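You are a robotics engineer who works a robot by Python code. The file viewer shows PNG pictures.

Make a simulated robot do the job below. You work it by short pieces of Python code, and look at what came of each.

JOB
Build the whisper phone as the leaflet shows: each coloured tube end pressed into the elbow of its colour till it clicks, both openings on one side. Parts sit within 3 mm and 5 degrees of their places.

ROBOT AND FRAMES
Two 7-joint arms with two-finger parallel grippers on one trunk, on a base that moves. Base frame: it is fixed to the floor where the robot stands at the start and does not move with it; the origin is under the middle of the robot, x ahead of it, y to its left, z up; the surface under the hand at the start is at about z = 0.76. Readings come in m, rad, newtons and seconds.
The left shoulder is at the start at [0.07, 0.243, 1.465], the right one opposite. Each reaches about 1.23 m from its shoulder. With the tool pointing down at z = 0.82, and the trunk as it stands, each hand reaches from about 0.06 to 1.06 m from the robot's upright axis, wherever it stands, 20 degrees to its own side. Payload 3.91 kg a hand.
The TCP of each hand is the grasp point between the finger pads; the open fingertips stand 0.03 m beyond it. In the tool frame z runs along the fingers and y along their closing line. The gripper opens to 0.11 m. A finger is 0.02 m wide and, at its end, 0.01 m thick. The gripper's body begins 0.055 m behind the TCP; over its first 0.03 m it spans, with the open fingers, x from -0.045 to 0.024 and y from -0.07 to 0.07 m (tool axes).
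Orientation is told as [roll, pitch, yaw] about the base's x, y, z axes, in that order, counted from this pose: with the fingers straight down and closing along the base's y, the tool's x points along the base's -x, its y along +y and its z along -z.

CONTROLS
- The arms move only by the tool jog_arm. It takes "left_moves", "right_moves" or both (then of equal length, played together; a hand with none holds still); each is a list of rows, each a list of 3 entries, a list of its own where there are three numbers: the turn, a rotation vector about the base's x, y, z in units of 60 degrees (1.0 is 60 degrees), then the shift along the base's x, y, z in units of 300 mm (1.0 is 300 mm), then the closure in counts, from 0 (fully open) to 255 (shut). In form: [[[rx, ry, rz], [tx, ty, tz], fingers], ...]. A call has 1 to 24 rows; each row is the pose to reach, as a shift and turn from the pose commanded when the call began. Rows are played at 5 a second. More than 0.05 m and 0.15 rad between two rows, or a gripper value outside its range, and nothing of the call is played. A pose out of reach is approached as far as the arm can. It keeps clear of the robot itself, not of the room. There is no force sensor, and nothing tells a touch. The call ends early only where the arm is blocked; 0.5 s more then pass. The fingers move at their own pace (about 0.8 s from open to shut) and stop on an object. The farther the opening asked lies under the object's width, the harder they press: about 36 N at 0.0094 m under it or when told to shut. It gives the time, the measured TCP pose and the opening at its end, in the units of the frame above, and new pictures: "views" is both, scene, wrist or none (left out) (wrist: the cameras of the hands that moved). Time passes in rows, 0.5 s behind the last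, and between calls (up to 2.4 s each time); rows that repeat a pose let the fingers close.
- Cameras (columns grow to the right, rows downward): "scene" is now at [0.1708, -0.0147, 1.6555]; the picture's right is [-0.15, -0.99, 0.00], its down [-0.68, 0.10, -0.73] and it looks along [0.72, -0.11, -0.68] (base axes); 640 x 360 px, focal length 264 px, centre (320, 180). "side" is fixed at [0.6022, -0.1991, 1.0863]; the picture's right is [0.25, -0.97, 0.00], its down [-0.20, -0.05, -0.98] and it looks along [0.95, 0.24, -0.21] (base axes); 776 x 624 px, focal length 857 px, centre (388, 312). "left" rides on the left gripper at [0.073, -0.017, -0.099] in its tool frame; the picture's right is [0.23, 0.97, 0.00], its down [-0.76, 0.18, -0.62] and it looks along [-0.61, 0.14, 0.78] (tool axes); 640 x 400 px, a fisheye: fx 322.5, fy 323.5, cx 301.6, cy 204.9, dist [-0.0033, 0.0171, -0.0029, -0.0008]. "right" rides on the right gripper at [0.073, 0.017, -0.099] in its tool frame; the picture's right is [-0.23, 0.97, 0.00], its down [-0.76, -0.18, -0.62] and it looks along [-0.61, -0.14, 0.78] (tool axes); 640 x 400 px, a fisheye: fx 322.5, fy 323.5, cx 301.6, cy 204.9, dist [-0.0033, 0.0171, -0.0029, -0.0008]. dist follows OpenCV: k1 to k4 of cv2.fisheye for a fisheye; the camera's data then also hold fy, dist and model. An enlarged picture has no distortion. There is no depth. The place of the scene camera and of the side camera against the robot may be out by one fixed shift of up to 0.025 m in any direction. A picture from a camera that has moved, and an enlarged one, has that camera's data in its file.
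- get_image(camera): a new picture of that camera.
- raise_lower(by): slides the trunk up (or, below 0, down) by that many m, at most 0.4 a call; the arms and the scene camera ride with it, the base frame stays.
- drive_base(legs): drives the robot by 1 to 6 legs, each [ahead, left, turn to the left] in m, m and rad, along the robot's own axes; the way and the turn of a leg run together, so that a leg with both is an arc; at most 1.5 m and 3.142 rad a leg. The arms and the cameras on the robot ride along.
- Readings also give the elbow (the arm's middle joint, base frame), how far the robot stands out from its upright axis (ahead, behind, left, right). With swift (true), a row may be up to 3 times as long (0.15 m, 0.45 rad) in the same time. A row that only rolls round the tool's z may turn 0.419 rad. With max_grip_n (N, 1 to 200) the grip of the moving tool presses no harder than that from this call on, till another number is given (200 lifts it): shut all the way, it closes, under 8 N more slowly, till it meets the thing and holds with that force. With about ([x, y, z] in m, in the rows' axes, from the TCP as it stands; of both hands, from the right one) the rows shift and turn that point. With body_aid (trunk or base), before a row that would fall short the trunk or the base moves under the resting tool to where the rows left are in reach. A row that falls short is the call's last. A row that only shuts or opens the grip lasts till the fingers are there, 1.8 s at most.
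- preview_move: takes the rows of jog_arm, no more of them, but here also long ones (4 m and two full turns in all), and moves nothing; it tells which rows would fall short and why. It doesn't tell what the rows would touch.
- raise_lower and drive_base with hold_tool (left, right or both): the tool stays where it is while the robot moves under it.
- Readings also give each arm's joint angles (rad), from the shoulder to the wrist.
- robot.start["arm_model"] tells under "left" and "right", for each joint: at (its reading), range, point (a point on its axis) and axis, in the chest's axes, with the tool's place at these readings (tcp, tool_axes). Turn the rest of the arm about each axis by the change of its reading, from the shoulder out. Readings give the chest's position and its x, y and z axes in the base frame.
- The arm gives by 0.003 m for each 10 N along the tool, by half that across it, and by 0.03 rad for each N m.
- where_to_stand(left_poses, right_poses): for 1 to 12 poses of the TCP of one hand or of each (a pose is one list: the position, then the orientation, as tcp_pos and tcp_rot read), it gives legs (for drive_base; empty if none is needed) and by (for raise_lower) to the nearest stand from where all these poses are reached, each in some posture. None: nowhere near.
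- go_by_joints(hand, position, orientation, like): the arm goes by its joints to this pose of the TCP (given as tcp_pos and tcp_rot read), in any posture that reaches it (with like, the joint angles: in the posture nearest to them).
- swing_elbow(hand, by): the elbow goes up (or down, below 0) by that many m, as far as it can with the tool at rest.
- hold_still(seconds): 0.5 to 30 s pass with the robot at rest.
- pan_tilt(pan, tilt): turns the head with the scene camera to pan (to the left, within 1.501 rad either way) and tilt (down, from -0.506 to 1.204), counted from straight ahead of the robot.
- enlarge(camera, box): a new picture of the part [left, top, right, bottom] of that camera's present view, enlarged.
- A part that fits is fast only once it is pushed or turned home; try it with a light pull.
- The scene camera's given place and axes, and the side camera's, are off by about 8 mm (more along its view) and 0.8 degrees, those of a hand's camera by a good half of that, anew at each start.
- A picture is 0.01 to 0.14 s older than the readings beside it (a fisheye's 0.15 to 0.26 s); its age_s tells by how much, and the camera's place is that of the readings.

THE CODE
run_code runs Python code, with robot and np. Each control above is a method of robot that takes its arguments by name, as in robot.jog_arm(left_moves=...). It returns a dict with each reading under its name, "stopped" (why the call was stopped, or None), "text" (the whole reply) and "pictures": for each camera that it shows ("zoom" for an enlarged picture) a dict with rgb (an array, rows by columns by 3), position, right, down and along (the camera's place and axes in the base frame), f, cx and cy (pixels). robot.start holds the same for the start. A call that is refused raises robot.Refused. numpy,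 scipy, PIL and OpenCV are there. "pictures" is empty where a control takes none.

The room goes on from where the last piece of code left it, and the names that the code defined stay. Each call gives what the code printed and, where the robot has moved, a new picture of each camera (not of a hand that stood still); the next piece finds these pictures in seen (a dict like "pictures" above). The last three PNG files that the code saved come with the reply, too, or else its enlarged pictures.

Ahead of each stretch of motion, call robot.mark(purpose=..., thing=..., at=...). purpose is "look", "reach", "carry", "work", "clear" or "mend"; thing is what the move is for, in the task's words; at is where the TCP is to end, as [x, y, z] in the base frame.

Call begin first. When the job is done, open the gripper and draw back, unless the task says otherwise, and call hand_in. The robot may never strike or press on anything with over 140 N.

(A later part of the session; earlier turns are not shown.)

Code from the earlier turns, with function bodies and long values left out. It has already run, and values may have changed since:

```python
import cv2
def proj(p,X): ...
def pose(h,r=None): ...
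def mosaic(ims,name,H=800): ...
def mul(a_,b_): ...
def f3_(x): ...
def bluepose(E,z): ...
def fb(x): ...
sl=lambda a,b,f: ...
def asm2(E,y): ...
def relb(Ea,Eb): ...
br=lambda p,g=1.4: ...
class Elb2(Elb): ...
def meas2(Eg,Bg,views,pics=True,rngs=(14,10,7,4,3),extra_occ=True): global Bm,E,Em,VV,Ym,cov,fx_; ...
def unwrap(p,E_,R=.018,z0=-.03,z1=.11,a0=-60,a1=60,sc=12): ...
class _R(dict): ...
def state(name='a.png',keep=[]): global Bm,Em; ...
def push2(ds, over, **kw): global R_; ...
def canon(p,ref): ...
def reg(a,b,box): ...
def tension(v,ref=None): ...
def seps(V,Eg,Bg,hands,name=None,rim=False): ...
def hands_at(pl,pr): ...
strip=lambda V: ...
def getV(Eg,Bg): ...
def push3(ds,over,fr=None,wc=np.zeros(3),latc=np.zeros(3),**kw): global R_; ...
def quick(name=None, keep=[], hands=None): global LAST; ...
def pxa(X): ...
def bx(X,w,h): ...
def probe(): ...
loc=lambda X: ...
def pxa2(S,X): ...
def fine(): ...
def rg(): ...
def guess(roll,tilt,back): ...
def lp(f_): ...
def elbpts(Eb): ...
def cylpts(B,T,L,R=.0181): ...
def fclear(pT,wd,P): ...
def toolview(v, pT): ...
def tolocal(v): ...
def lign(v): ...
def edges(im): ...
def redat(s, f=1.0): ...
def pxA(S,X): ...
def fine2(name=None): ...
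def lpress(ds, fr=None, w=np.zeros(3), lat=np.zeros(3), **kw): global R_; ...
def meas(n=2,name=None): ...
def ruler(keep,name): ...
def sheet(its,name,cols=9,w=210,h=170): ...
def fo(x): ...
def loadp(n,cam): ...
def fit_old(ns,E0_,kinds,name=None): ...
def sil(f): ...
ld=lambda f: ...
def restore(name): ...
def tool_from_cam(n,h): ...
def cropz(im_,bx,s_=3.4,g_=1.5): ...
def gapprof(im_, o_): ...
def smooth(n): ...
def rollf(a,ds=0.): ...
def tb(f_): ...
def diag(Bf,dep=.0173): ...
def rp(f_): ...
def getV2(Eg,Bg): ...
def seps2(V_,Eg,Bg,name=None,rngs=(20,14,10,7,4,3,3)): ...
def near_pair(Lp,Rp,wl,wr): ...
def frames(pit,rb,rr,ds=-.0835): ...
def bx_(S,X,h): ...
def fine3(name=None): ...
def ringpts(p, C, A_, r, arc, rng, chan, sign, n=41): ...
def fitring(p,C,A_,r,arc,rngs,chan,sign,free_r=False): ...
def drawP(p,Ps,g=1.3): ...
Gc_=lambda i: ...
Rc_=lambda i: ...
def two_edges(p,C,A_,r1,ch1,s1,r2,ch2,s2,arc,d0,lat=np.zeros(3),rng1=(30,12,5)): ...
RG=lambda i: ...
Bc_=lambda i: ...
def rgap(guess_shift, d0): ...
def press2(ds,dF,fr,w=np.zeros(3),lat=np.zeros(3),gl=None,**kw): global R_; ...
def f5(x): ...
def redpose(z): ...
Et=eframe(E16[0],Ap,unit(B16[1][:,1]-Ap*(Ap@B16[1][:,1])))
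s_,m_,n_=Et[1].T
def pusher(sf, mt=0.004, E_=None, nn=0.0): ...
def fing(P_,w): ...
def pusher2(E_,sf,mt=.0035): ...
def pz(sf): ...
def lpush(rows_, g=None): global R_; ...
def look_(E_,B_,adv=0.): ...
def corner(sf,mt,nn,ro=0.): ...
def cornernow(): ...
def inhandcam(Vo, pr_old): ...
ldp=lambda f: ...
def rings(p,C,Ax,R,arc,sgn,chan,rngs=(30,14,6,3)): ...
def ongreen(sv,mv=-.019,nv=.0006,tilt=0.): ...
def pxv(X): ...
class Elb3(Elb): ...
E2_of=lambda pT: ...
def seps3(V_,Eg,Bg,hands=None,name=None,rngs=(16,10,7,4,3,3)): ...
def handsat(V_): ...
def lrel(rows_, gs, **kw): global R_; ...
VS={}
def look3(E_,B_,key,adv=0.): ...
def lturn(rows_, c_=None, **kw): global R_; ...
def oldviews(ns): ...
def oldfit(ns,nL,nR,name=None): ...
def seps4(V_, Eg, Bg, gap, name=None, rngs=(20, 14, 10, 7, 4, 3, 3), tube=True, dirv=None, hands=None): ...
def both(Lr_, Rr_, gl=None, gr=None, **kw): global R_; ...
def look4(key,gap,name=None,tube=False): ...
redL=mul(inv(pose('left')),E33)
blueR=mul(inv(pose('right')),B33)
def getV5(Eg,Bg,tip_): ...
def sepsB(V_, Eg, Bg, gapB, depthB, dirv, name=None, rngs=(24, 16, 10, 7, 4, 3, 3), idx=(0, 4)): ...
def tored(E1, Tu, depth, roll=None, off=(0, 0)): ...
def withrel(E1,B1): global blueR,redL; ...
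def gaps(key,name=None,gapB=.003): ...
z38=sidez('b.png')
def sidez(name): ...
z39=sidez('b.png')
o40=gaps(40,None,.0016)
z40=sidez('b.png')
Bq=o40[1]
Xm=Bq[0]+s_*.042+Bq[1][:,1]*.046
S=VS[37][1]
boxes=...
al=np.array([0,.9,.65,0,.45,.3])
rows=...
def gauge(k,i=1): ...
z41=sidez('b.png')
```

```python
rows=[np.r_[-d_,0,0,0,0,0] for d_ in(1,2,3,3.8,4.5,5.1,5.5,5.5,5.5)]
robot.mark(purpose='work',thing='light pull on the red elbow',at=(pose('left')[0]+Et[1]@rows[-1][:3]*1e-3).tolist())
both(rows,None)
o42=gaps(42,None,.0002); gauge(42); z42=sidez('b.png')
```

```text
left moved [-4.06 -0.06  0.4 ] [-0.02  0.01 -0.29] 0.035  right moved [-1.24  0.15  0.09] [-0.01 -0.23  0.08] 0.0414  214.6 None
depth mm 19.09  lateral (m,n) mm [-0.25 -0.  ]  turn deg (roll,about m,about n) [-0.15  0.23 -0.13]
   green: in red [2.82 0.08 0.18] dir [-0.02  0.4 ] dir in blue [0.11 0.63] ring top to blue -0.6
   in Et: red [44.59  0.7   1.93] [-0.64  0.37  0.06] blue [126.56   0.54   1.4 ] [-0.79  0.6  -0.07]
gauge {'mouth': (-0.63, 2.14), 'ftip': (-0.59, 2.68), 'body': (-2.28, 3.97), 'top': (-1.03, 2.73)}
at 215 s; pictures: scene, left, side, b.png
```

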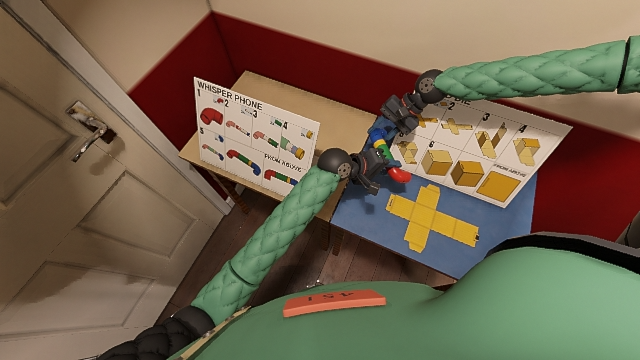

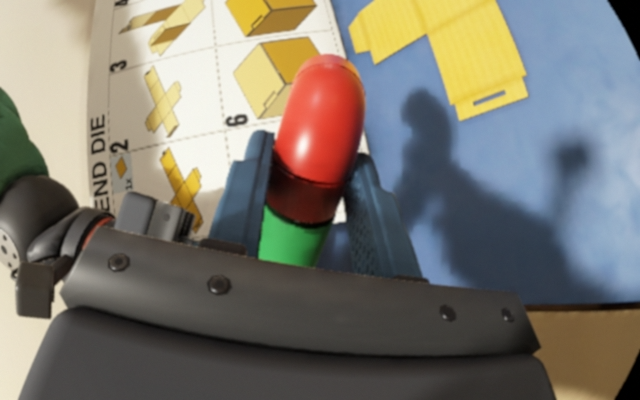

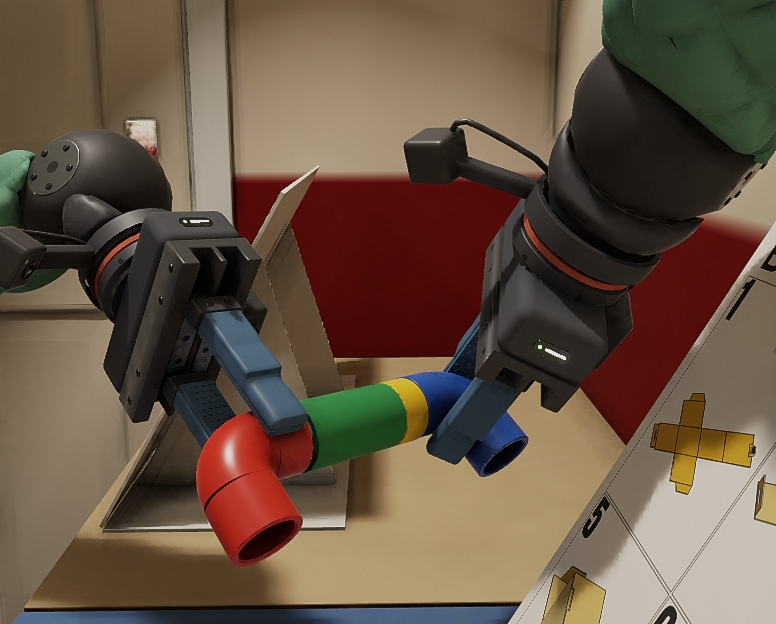

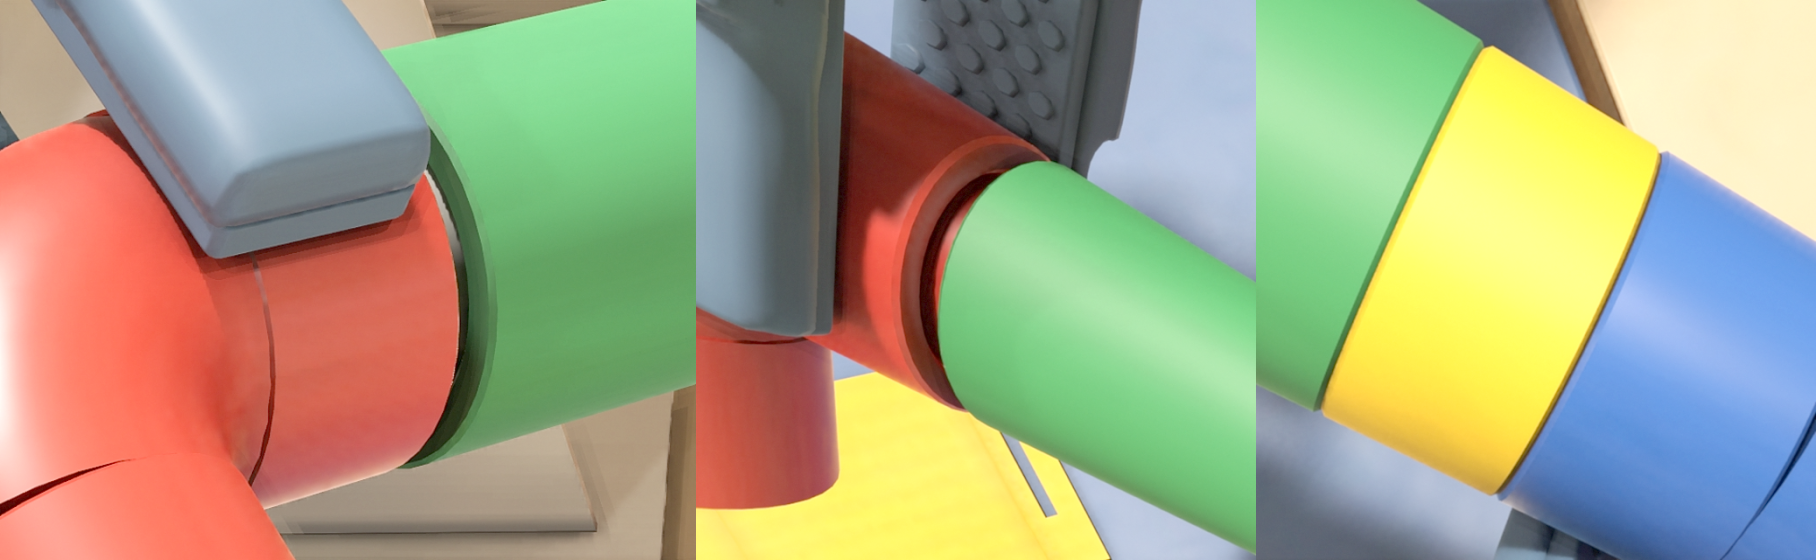

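```python
al=np.array([0,-.5,-.8,0,0,0])
rows=[al*k_+np.r_[d_,0,0,0,0,0] for d_,k_ in((.6,.7),(1.4,1),(2.1,1),(2.4,1),(2.4,1),(2.4,1))]
robot.mark(purpose='work',thing='red elbow pressed on',at=(pose('left')[0]+Et[1]@rows[-1][:3]*1e-3).tolist())
both(rows,None)
def snap(k):
    Eg=mul(pose('left'),redL); Bg=mul(pose('right'),blueR); VS[k]=getV2(Eg,Bg); gauge(k); ZZ[k]=sidez('b.png'); return ZZ[k]
ZZ={38:z38,39:z39,40:z40,41:z41,42:z42}
snap(43)
Sz=z42[0]
def gapz(k):
    im=canon(ZZ[k][0],Sz); a=reg(Sz['rgb'],im,(240,340,420,560))[:2]; b=reg(Sz['rgb'],im,(530,300,700,520))[:2]; return im
mosaic([br({'rgb':canon(ZZ[k][0],Sz)},1.2)[:,300:700] for k in(41,42,43)],'a.png',624)
```

```text
left moved [ 1.03 -0.65 -0.95] [ 0.01 -0.07  0.19] 0.035  right moved [ 0.31 -0.12 -0.42] [ 0.07 -0.15  0.07] 0.0414  215.9 None
gauge {'mouth': (1.0, -0.05), 'ftip': (1.08, 0.02), 'body': (0.95, 0.19), 'top': (0.88, 0.14)}
at 216 s; pictures: scene, side, b.png, a.png
```

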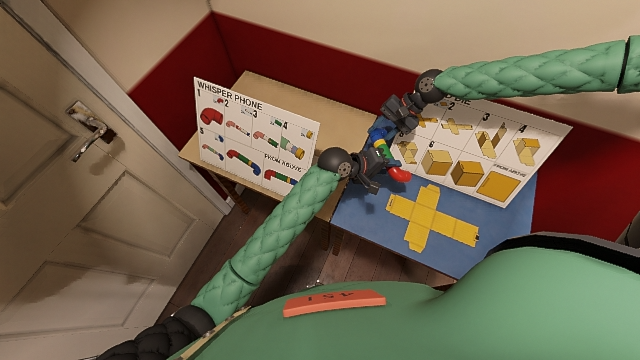

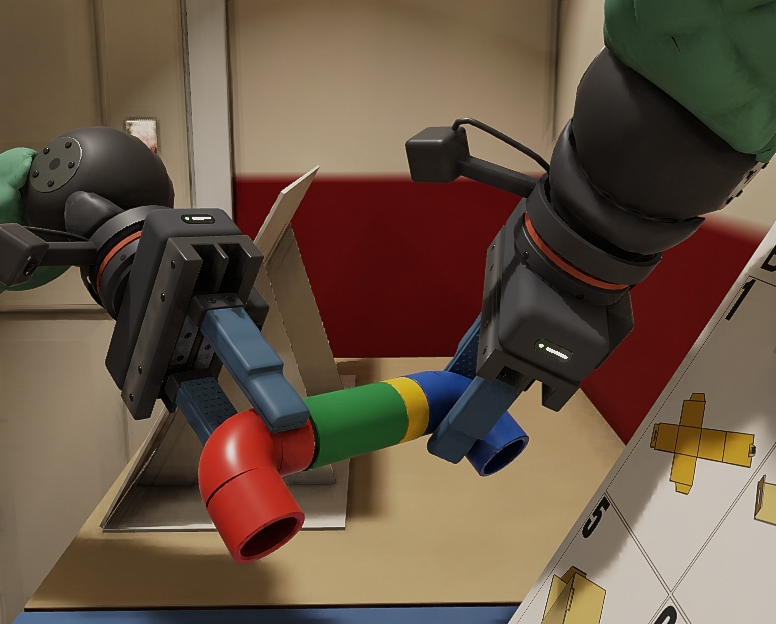

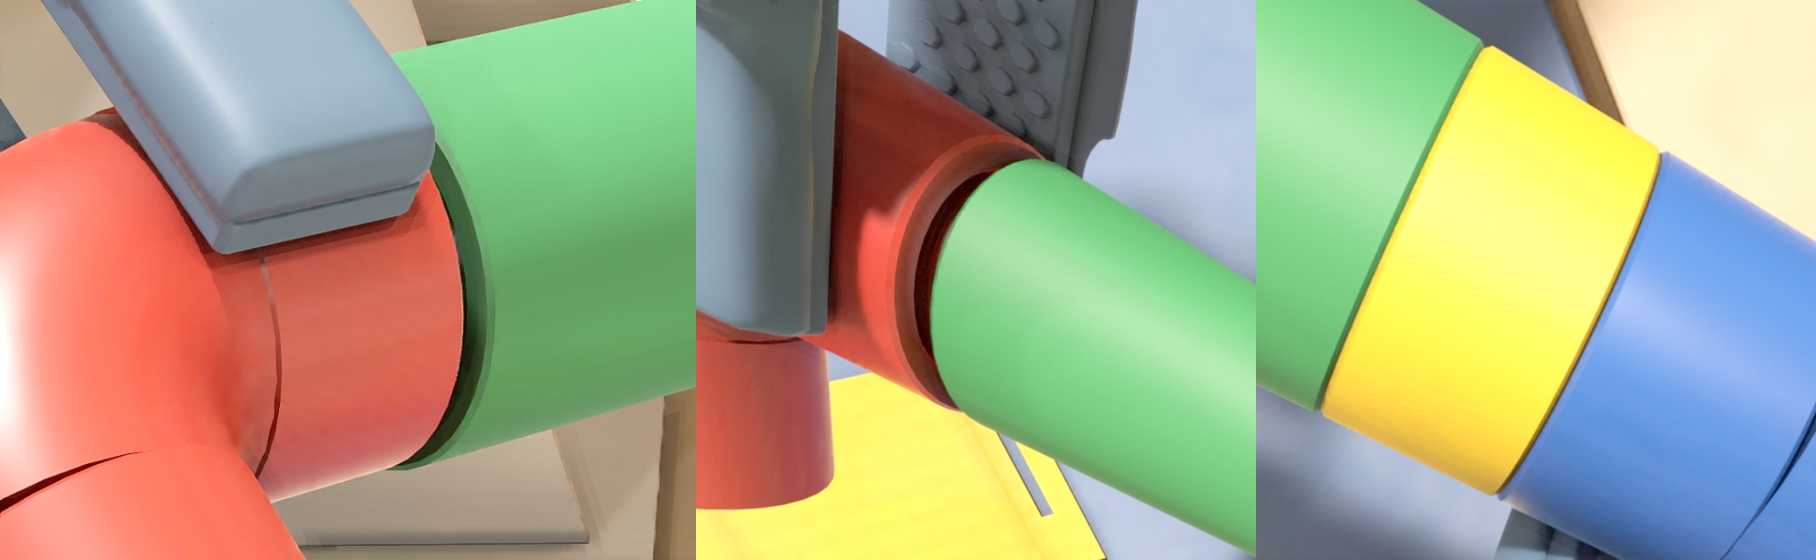

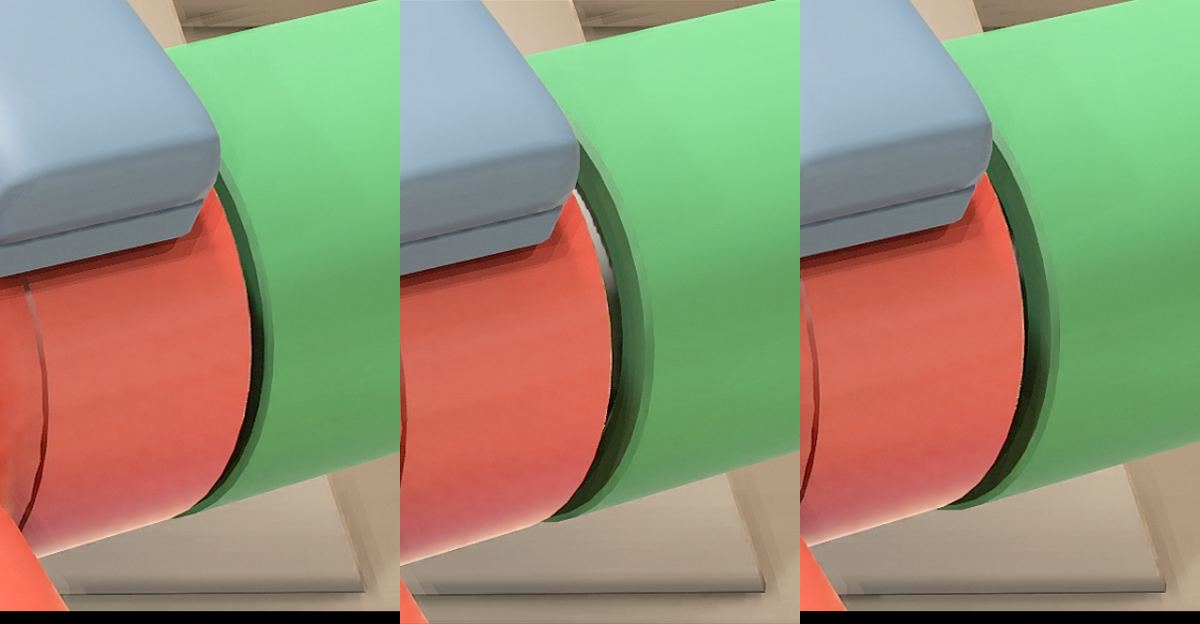

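```python
rows=[np.r_[d_,0,0,0,0,0] for d_ in (.7,1.3,1.3,1.3)]
both(rows,None); snap(44)
def gapmm(k):
    im=canon(ZZ[k][0],Sz).astype(float); out=[]
    for y in range(335,385,10):
        r=im[y:y+10].mean(0); red=(r[:,0]-r[:,1]); xs=np.arange(len(red)); x0=np.where(red[:640]>40)[0].max()
        g=r[:,1]; d=np.diff(cv2.GaussianBlur(g[None].astype(np.float32),(0,0),1)[0]); x1=x0+8+np.argmax(d[x0+8:x0+70]); out.append((int(x0),int(x1-x0)))
    return out
for k in(38,39,40,41,42,43,44): print(k,gapmm(k))
mosaic([br({'rgb':canon(ZZ[k][0],Sz)},1.2)[:,300:700] for k in(41,43,44)],'a.png',624)
```

```text
left moved [-0.04  0.58  0.33] [-0.06  0.12 -0.02] 0.035  right moved [ 0.79  0.54 -0.81] [-0.11  0.08 -0.12] 0.0414  216.8 None
gauge {'mouth': (2.77, -0.25), 'ftip': (3.13, 0.12), 'body': (2.24, 1.24), 'top': (2.28, 0.21)}
38 [(493, 18), (496, 18), (498, 19), (500, 19), (502, 19)]
39 [(467, 38), (470, 38), (473, 38), (475, 38), (477, 38)]
40 [(497, 12), (497, 43), (496, 44), (496, 43), (494, 34)]
41 [(550, 14), (550, 23), (550, 22), (549, 23), (549, 13)]
42 [(510, 12), (510, 12), (511, 42), (510, 43), (510, 42)]
43 [(523, 36), (523, 36), (522, 27), (521, 27), (520, 27)]
44 [(530, 24), (530, 24), (529, 24), (528, 25), (528, 23)]
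at 217 s; pictures: scene, side, b.png, a.png
```

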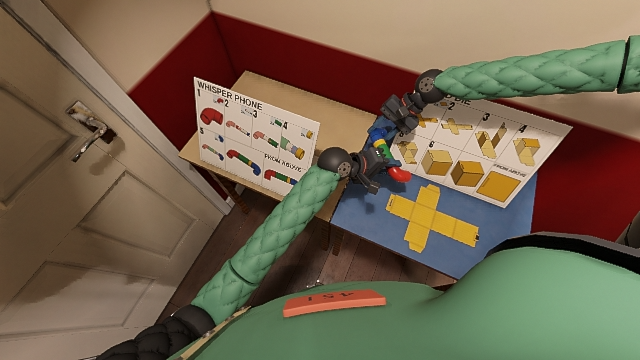

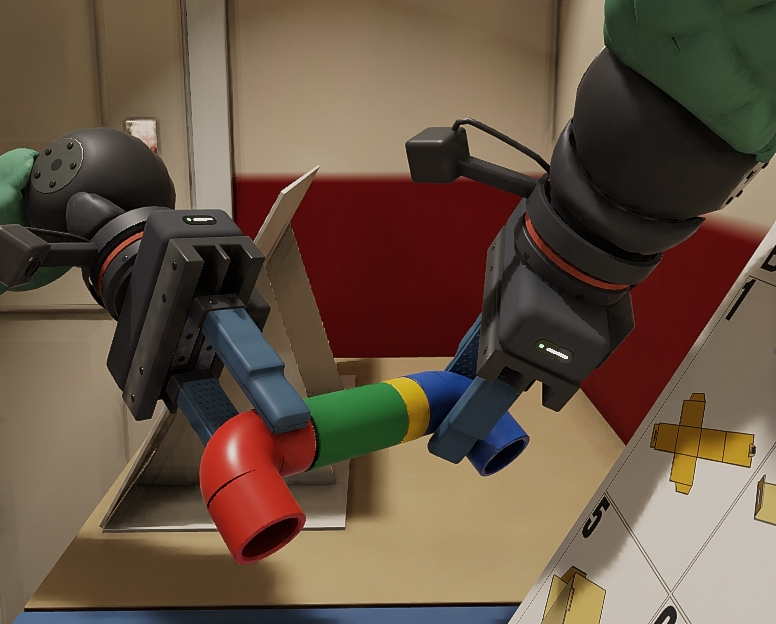

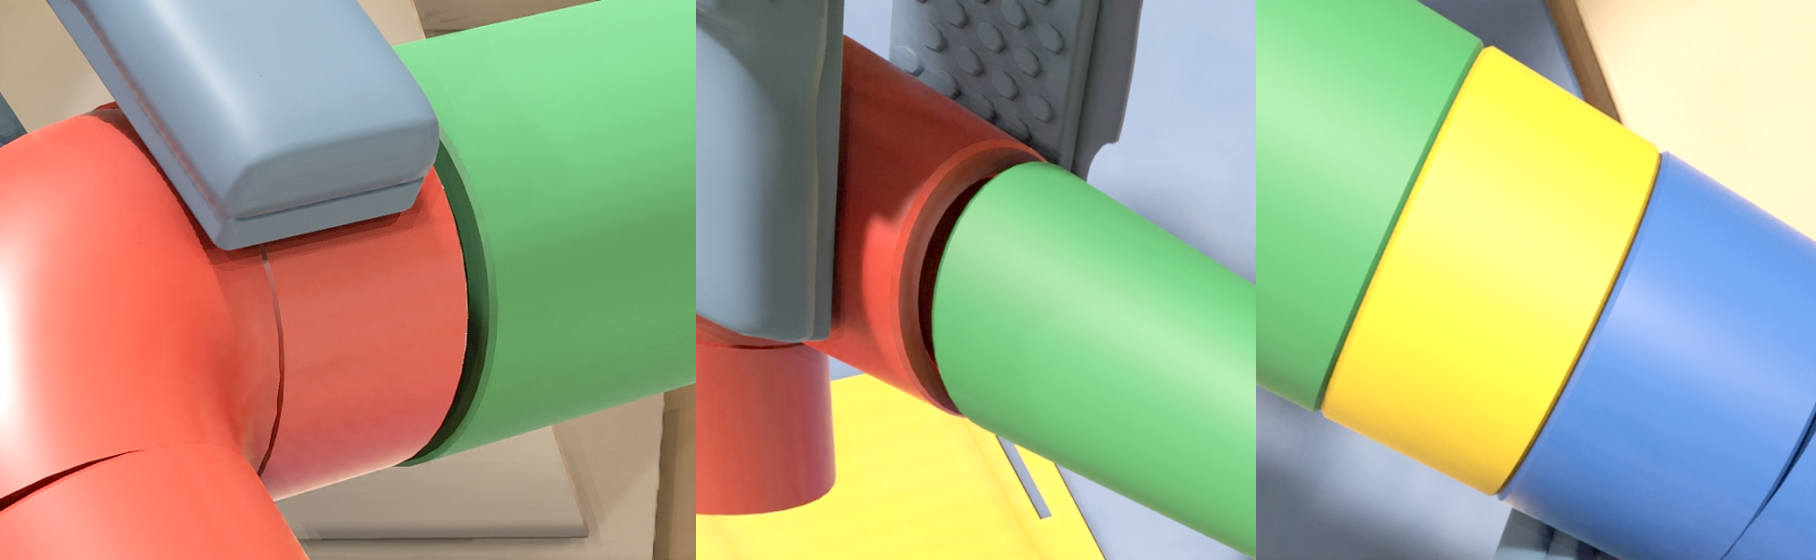

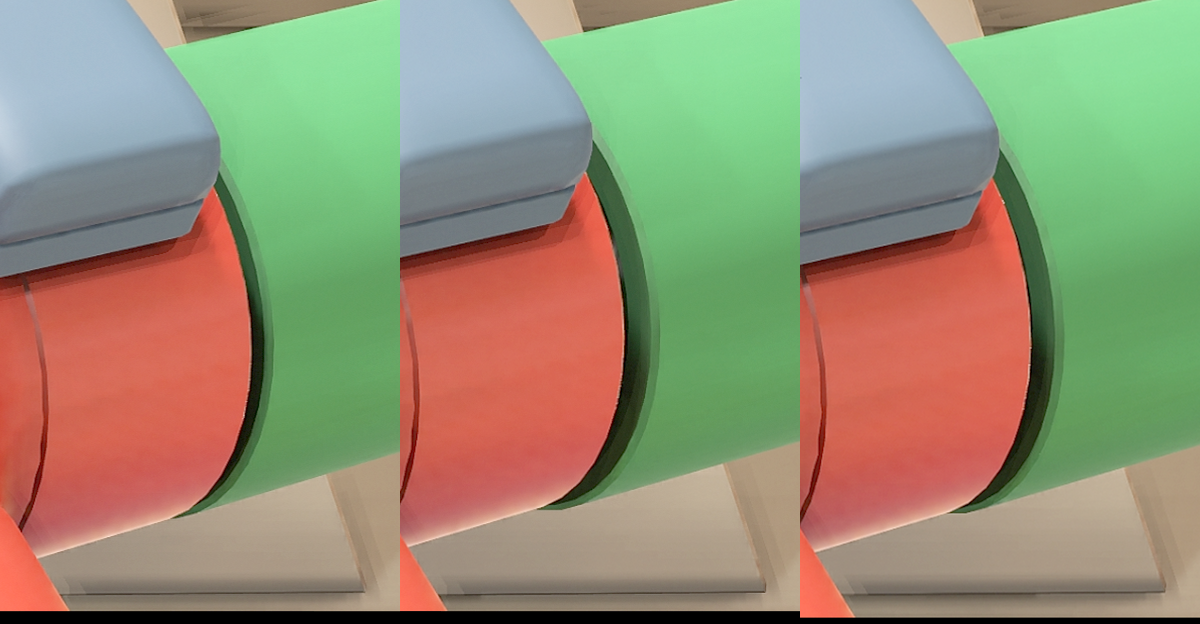

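```python
rows=[np.r_[d_,0,0,0,0,0] for d_ in (.8,1.5,1.5,1.5)]
both(rows,None); snap(45)
for k in(41,44,45): print(k,gapmm(k))
mosaic([br({'rgb':canon(ZZ[k][0],Sz)},1.2)[:,300:700] for k in(41,44,45)],'a.png',624)
```

```text
left moved [1.75 0.1  0.57] [ 0.06 -0.09  0.07] 0.035  right moved [ 0.35 -0.12 -0.18] [0.2  0.15 0.19] 0.0414  217.7 None
gauge {'mouth': (4.68, -2.03), 'ftip': (4.46, -1.43), 'body': (2.9, -0.28), 'top': (4.33, -0.99)}
41 [(550, 14), (550, 23), (550, 22), (549, 23), (549, 13)]
44 [(530, 24), (530, 24), (529, 24), (528, 25), (528, 23)]
45 [(543, 21), (542, 22), (542, 12), (541, 12), (540, 12)]
at 218 s; pictures: scene, side, b.png, a.png
```

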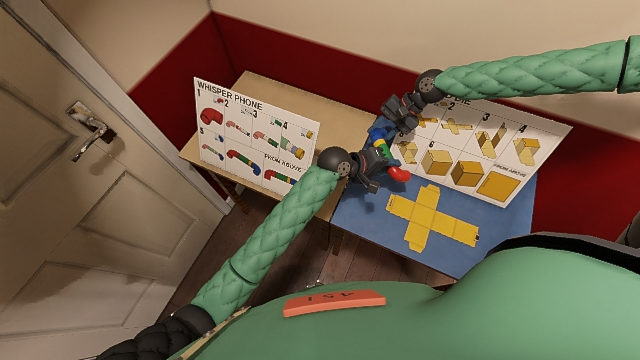

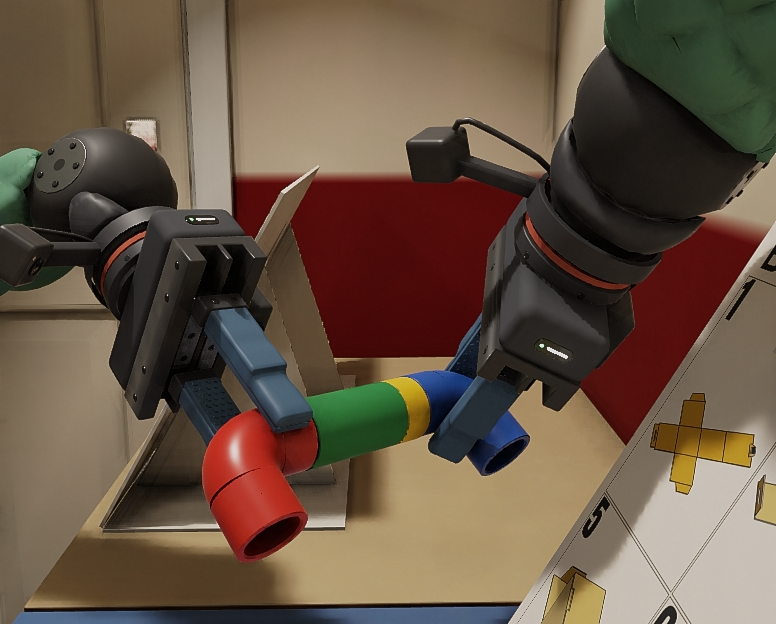

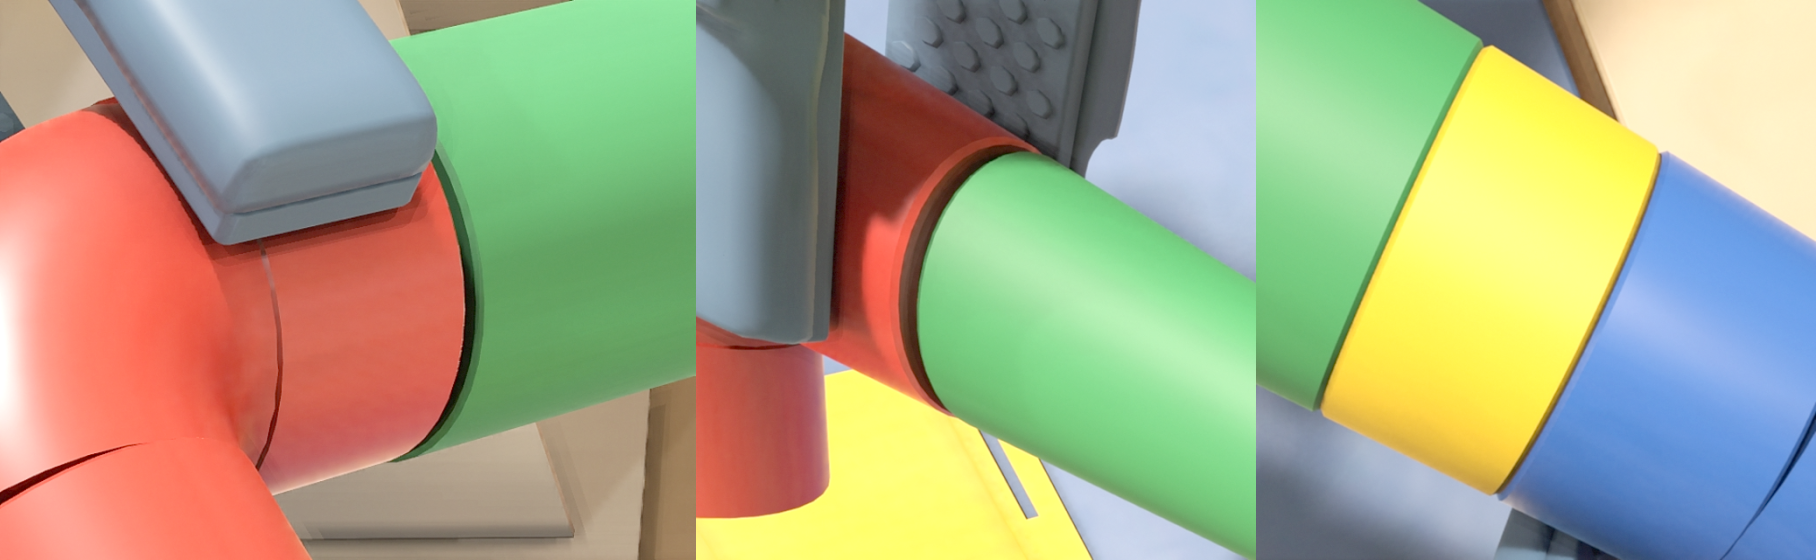

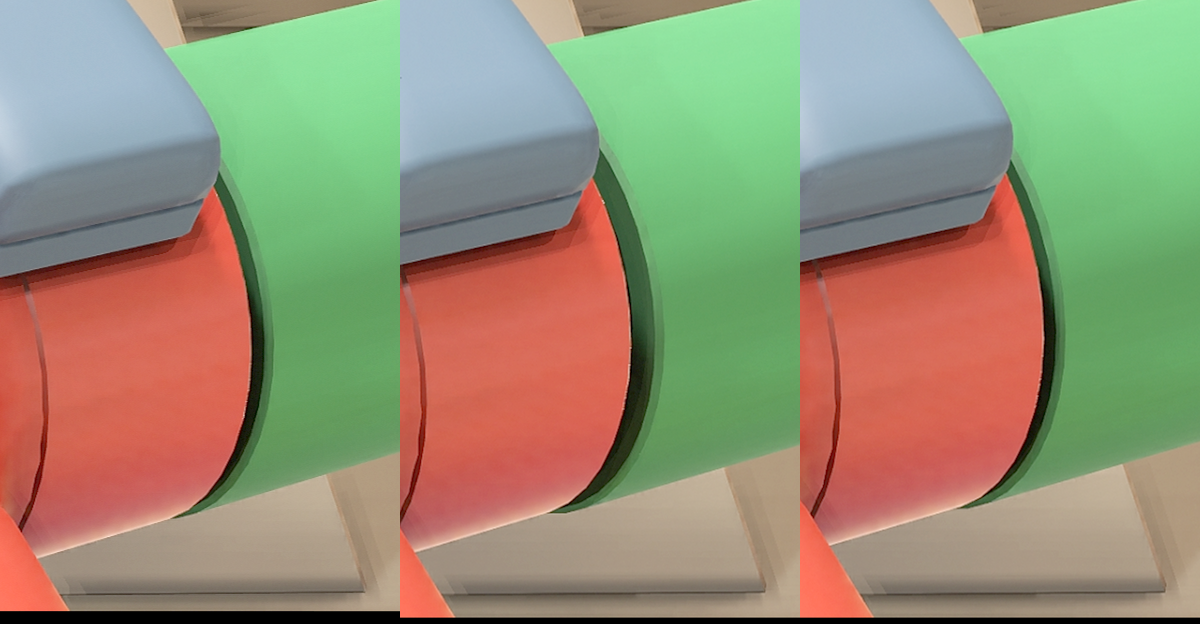

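```python
rows=[np.r_[-d_,0,0,0,0,0] for d_ in (.7,1.4,2.1,2.6,2.6,2.6)]
robot.mark(purpose='work',thing='light pull on the red elbow',at=(pose('left')[0]+Et[1]@rows[-1][:3]*1e-3).tolist())
both(rows,None); snap(46)
for k in(41,44,45,46): print(k,gapmm(k))
mosaic([br({'rgb':canon(ZZ[k][0],Sz)},1.2)[:,300:700] for k in(44,45,46)],'a.png',624)
```

```text
left moved [-0.96  0.09 -1.25] [-0.01  0.09 -0.27] 0.035  right moved [-0.98  0.19  0.41] [-0.21 -0.29 -0.25] 0.0414  219.0 None
gauge {'mouth': (0.82, 0.99), 'ftip': (0.57, 1.81), 'body': (0.0, 2.81), 'top': (0.06, 1.88)}
41 [(550, 14), (550, 23), (550, 22), (549, 23), (549, 13)]
44 [(530, 24), (530, 24), (529, 24), (528, 25), (528, 23)]
45 [(543, 21), (542, 22), (542, 12), (541, 12), (540, 12)]
46 [(535, 22), (536, 21), (536, 21), (535, 21), (534, 21)]
at 219 s; pictures: scene, side, b.png, a.png
```

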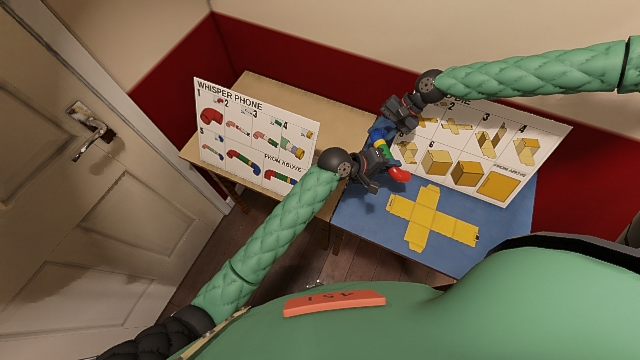

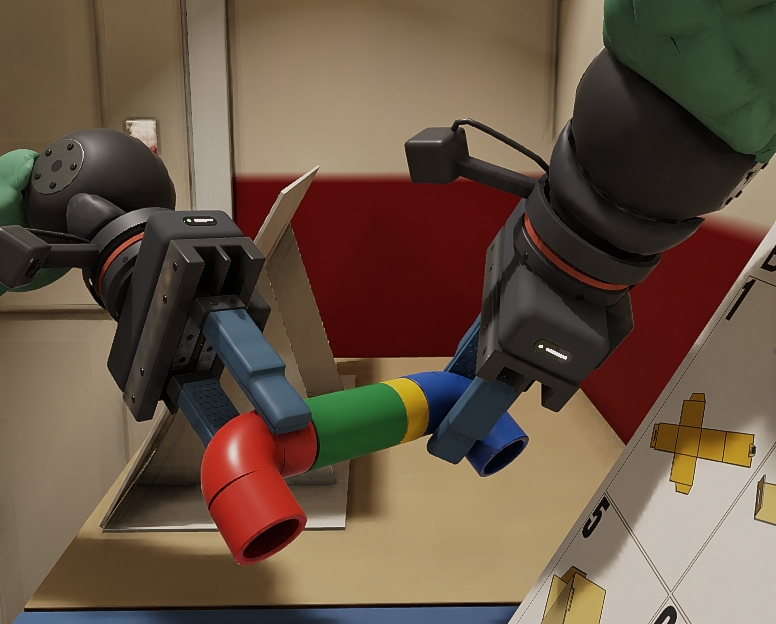

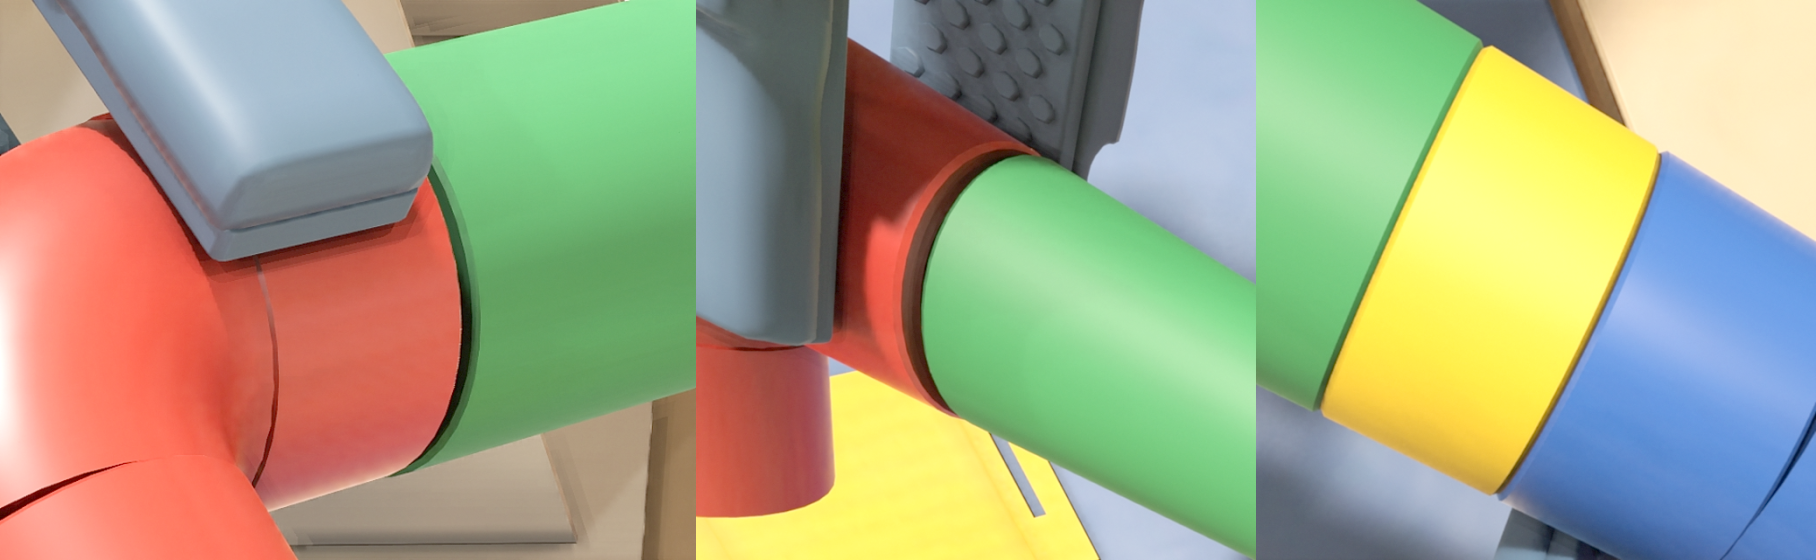

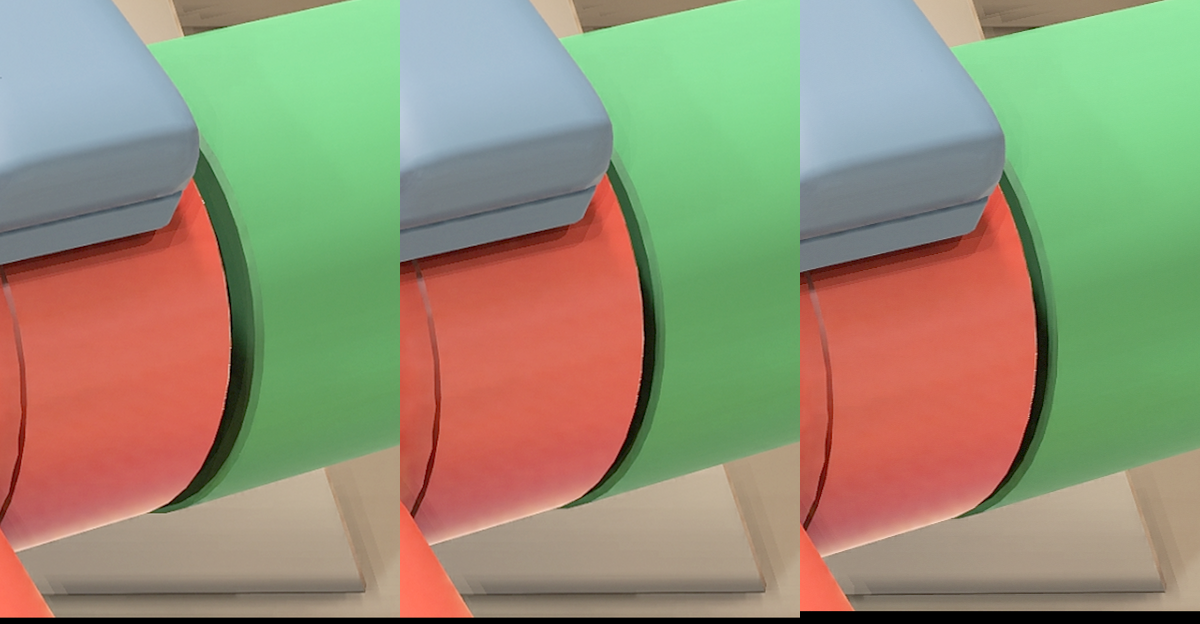

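```python
rows=[np.r_[-d_,-.15*d_,-.25*d_,0,0,0] for d_ in (.5,1.,1.,1.,1.)]
both(rows,None); snap(47)
for k in(45,46,47): print(k,gapmm(k))
mosaic([br({'rgb':canon(ZZ[k][0],Sz)},1.2)[:,300:700] for k in(45,46,47)],'a.png',624)
```

```text
left moved [-0.79 -0.95  0.86] [-0.11 -0.06  0.11] 0.035  right moved [-0.41 -1.18  0.76] [0. 0. 0.] 0.0414  220.1 None
gauge {'mouth': (0.12, 1.13), 'ftip': (-0.08, 1.37), 'body': (-0.37, 1.7), 'top': (0.02, 1.51)}
45 [(543, 21), (542, 22), (542, 12), (541, 12), (540, 12)]
46 [(535, 22), (536, 21), (536, 21), (535, 21), (534, 21)]
47 [(525, 19), (525, 19), (525, 18), (524, 19), (523, 18)]
at 220 s; pictures: scene, side, b.png, a.png
```

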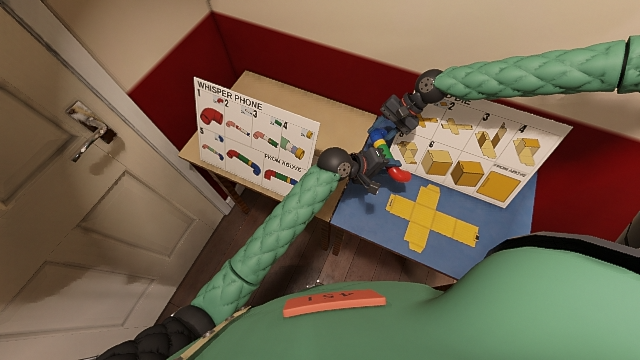

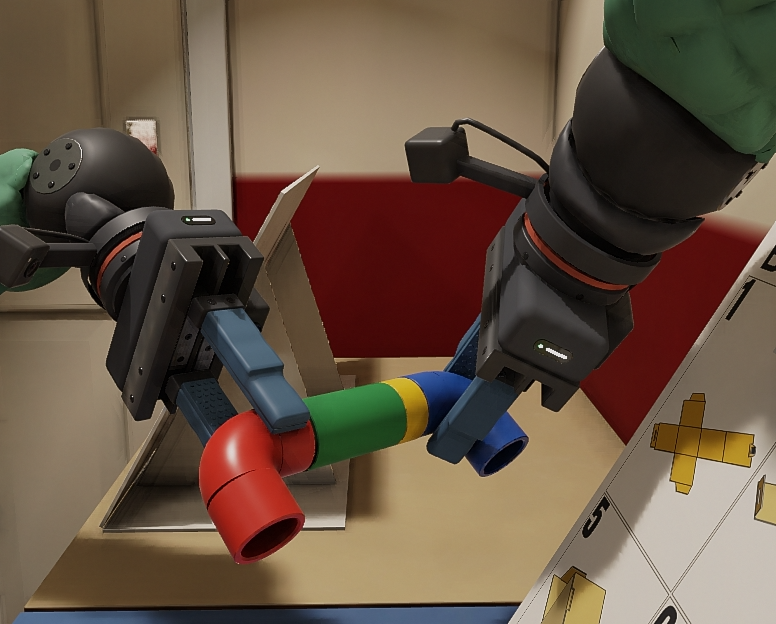

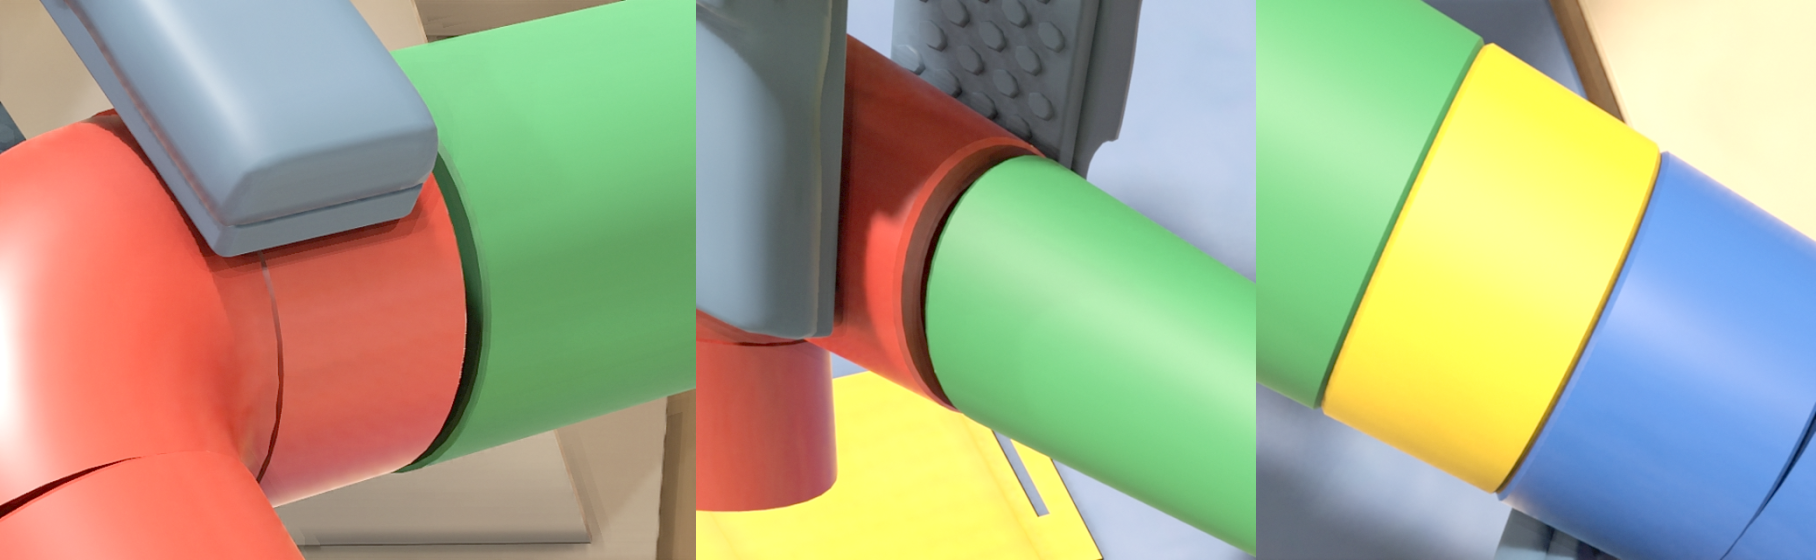

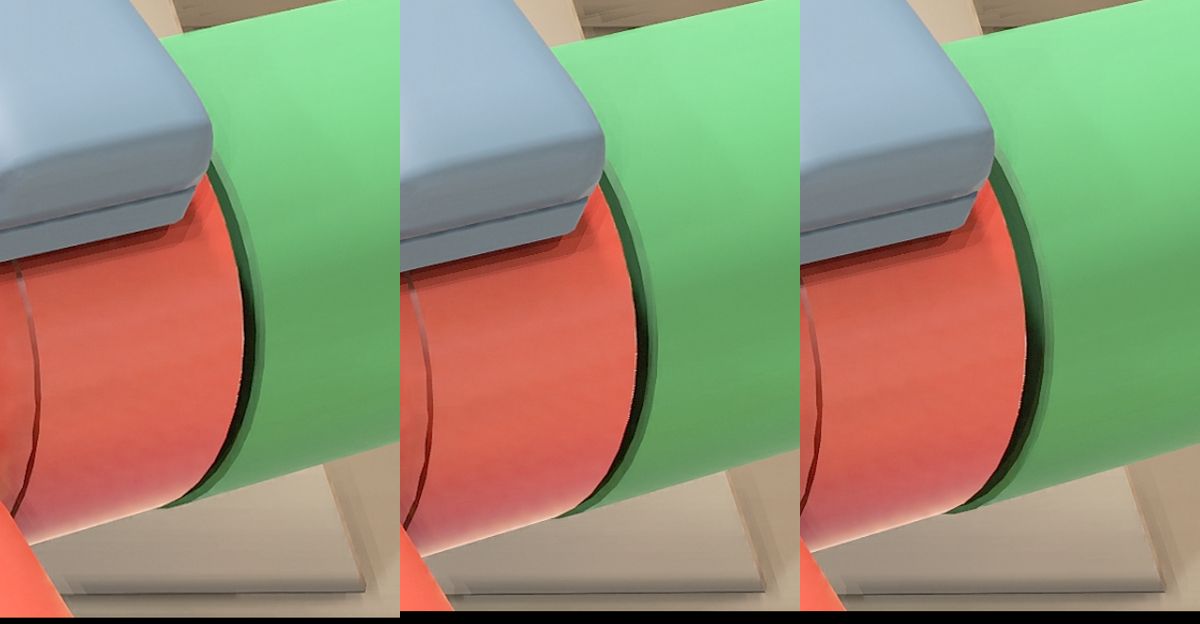

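```python
rows=[np.r_[-d_,-.002*d_-.1,.008*d_-.2,0,0,0] for d_ in (2,7,14,20,24,25.5,25.5,25.5)]
robot.mark(purpose='mend',thing='red elbow',at=(pose('left')[0]+Et[1]@rows[-1][:3]*1e-3).tolist())
both(rows,None)
Eg=mul(pose('left'),redL); Bg=mul(pose('right'),blueR); tip48=Bg[0]+Bg[1][:,0]*.1005; VS[48]=getV5(Eg,Bg,tip48); gauge(48,7)
o48=sepsB(VS[48],Eg,Bg,.0,.020,-Bg[1][:,0],'a.png',idx=(1,4))
o48=sepsB(VS[48],o48[0],o48[1],.0,.020,o48[3][1].a,'a.png',idx=(1,4),rngs=(10,7,4,3,3))
print(tored(o48[0],o48[3][4],0,roll=-.7).round(2))
```

```text
left moved [-26.16   0.96  -0.4 ] [ 0.11  0.1  -0.07] 0.035  right moved [0. 0. 0.] [0. 0. 0.] 0.0414  222.1 None
gauge {'mouth': (0.16, 1.12), 'ftip': (-0.01, 1.31), 'body': (-0.04, 1.76), 'top': (-0.47, 1.42)}
red [19.86  0.31  0.28] [-0.55  0.9   0.21] blue [126.91   0.01   1.41] [-0.79  0.45  0.04]
green [47.58  0.27  1.7 ] [110.38   0.3    1.83] dir [0.02 0.11] end in blue [-16.53   0.29   0.29] dir in blue [-0.02  0.57]
yellow [110.11   0.41   1.79] [127.3    0.36   1.48] dir [-0.18 -1.02] end in blue [0.4  0.34 0.08] dir in blue [-0.21 -0.57]
tube [26.82 -0.04  1.01] [147.19   3.1   -3.79] dir [ 1.49 -2.29] end in blue [20.32  3.14 -5.  ] dir in blue [ 1.48 -1.81]
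red [20.08  0.17  0.24] [-0.54  0.98  0.23] blue [127.11  -0.08   1.31] [-0.75  0.56  0.12]
green [47.8   0.15  1.67] [110.6    0.2    1.74] dir [0.05 0.06] end in blue [-16.51   0.32   0.26] dir in blue [-0.07  0.62]
yellow [110.33   0.32   1.71] [127.52   0.27   1.4 ] dir [-0.18 -1.05] end in blue [0.41 0.35 0.09] dir in blue [-0.29 -0.49]
tube [26.86  0.12  0.71] [147.36   0.01   0.4 ] dir [-0.05 -0.15] end in blue [20.25  0.06 -0.72] dir in blue [-0.17  0.41]
[ 6.78 -0.01  0.34 -0.16 -0.83 -0.29]
at 222 s; pictures: scene, left, side, a.png
```

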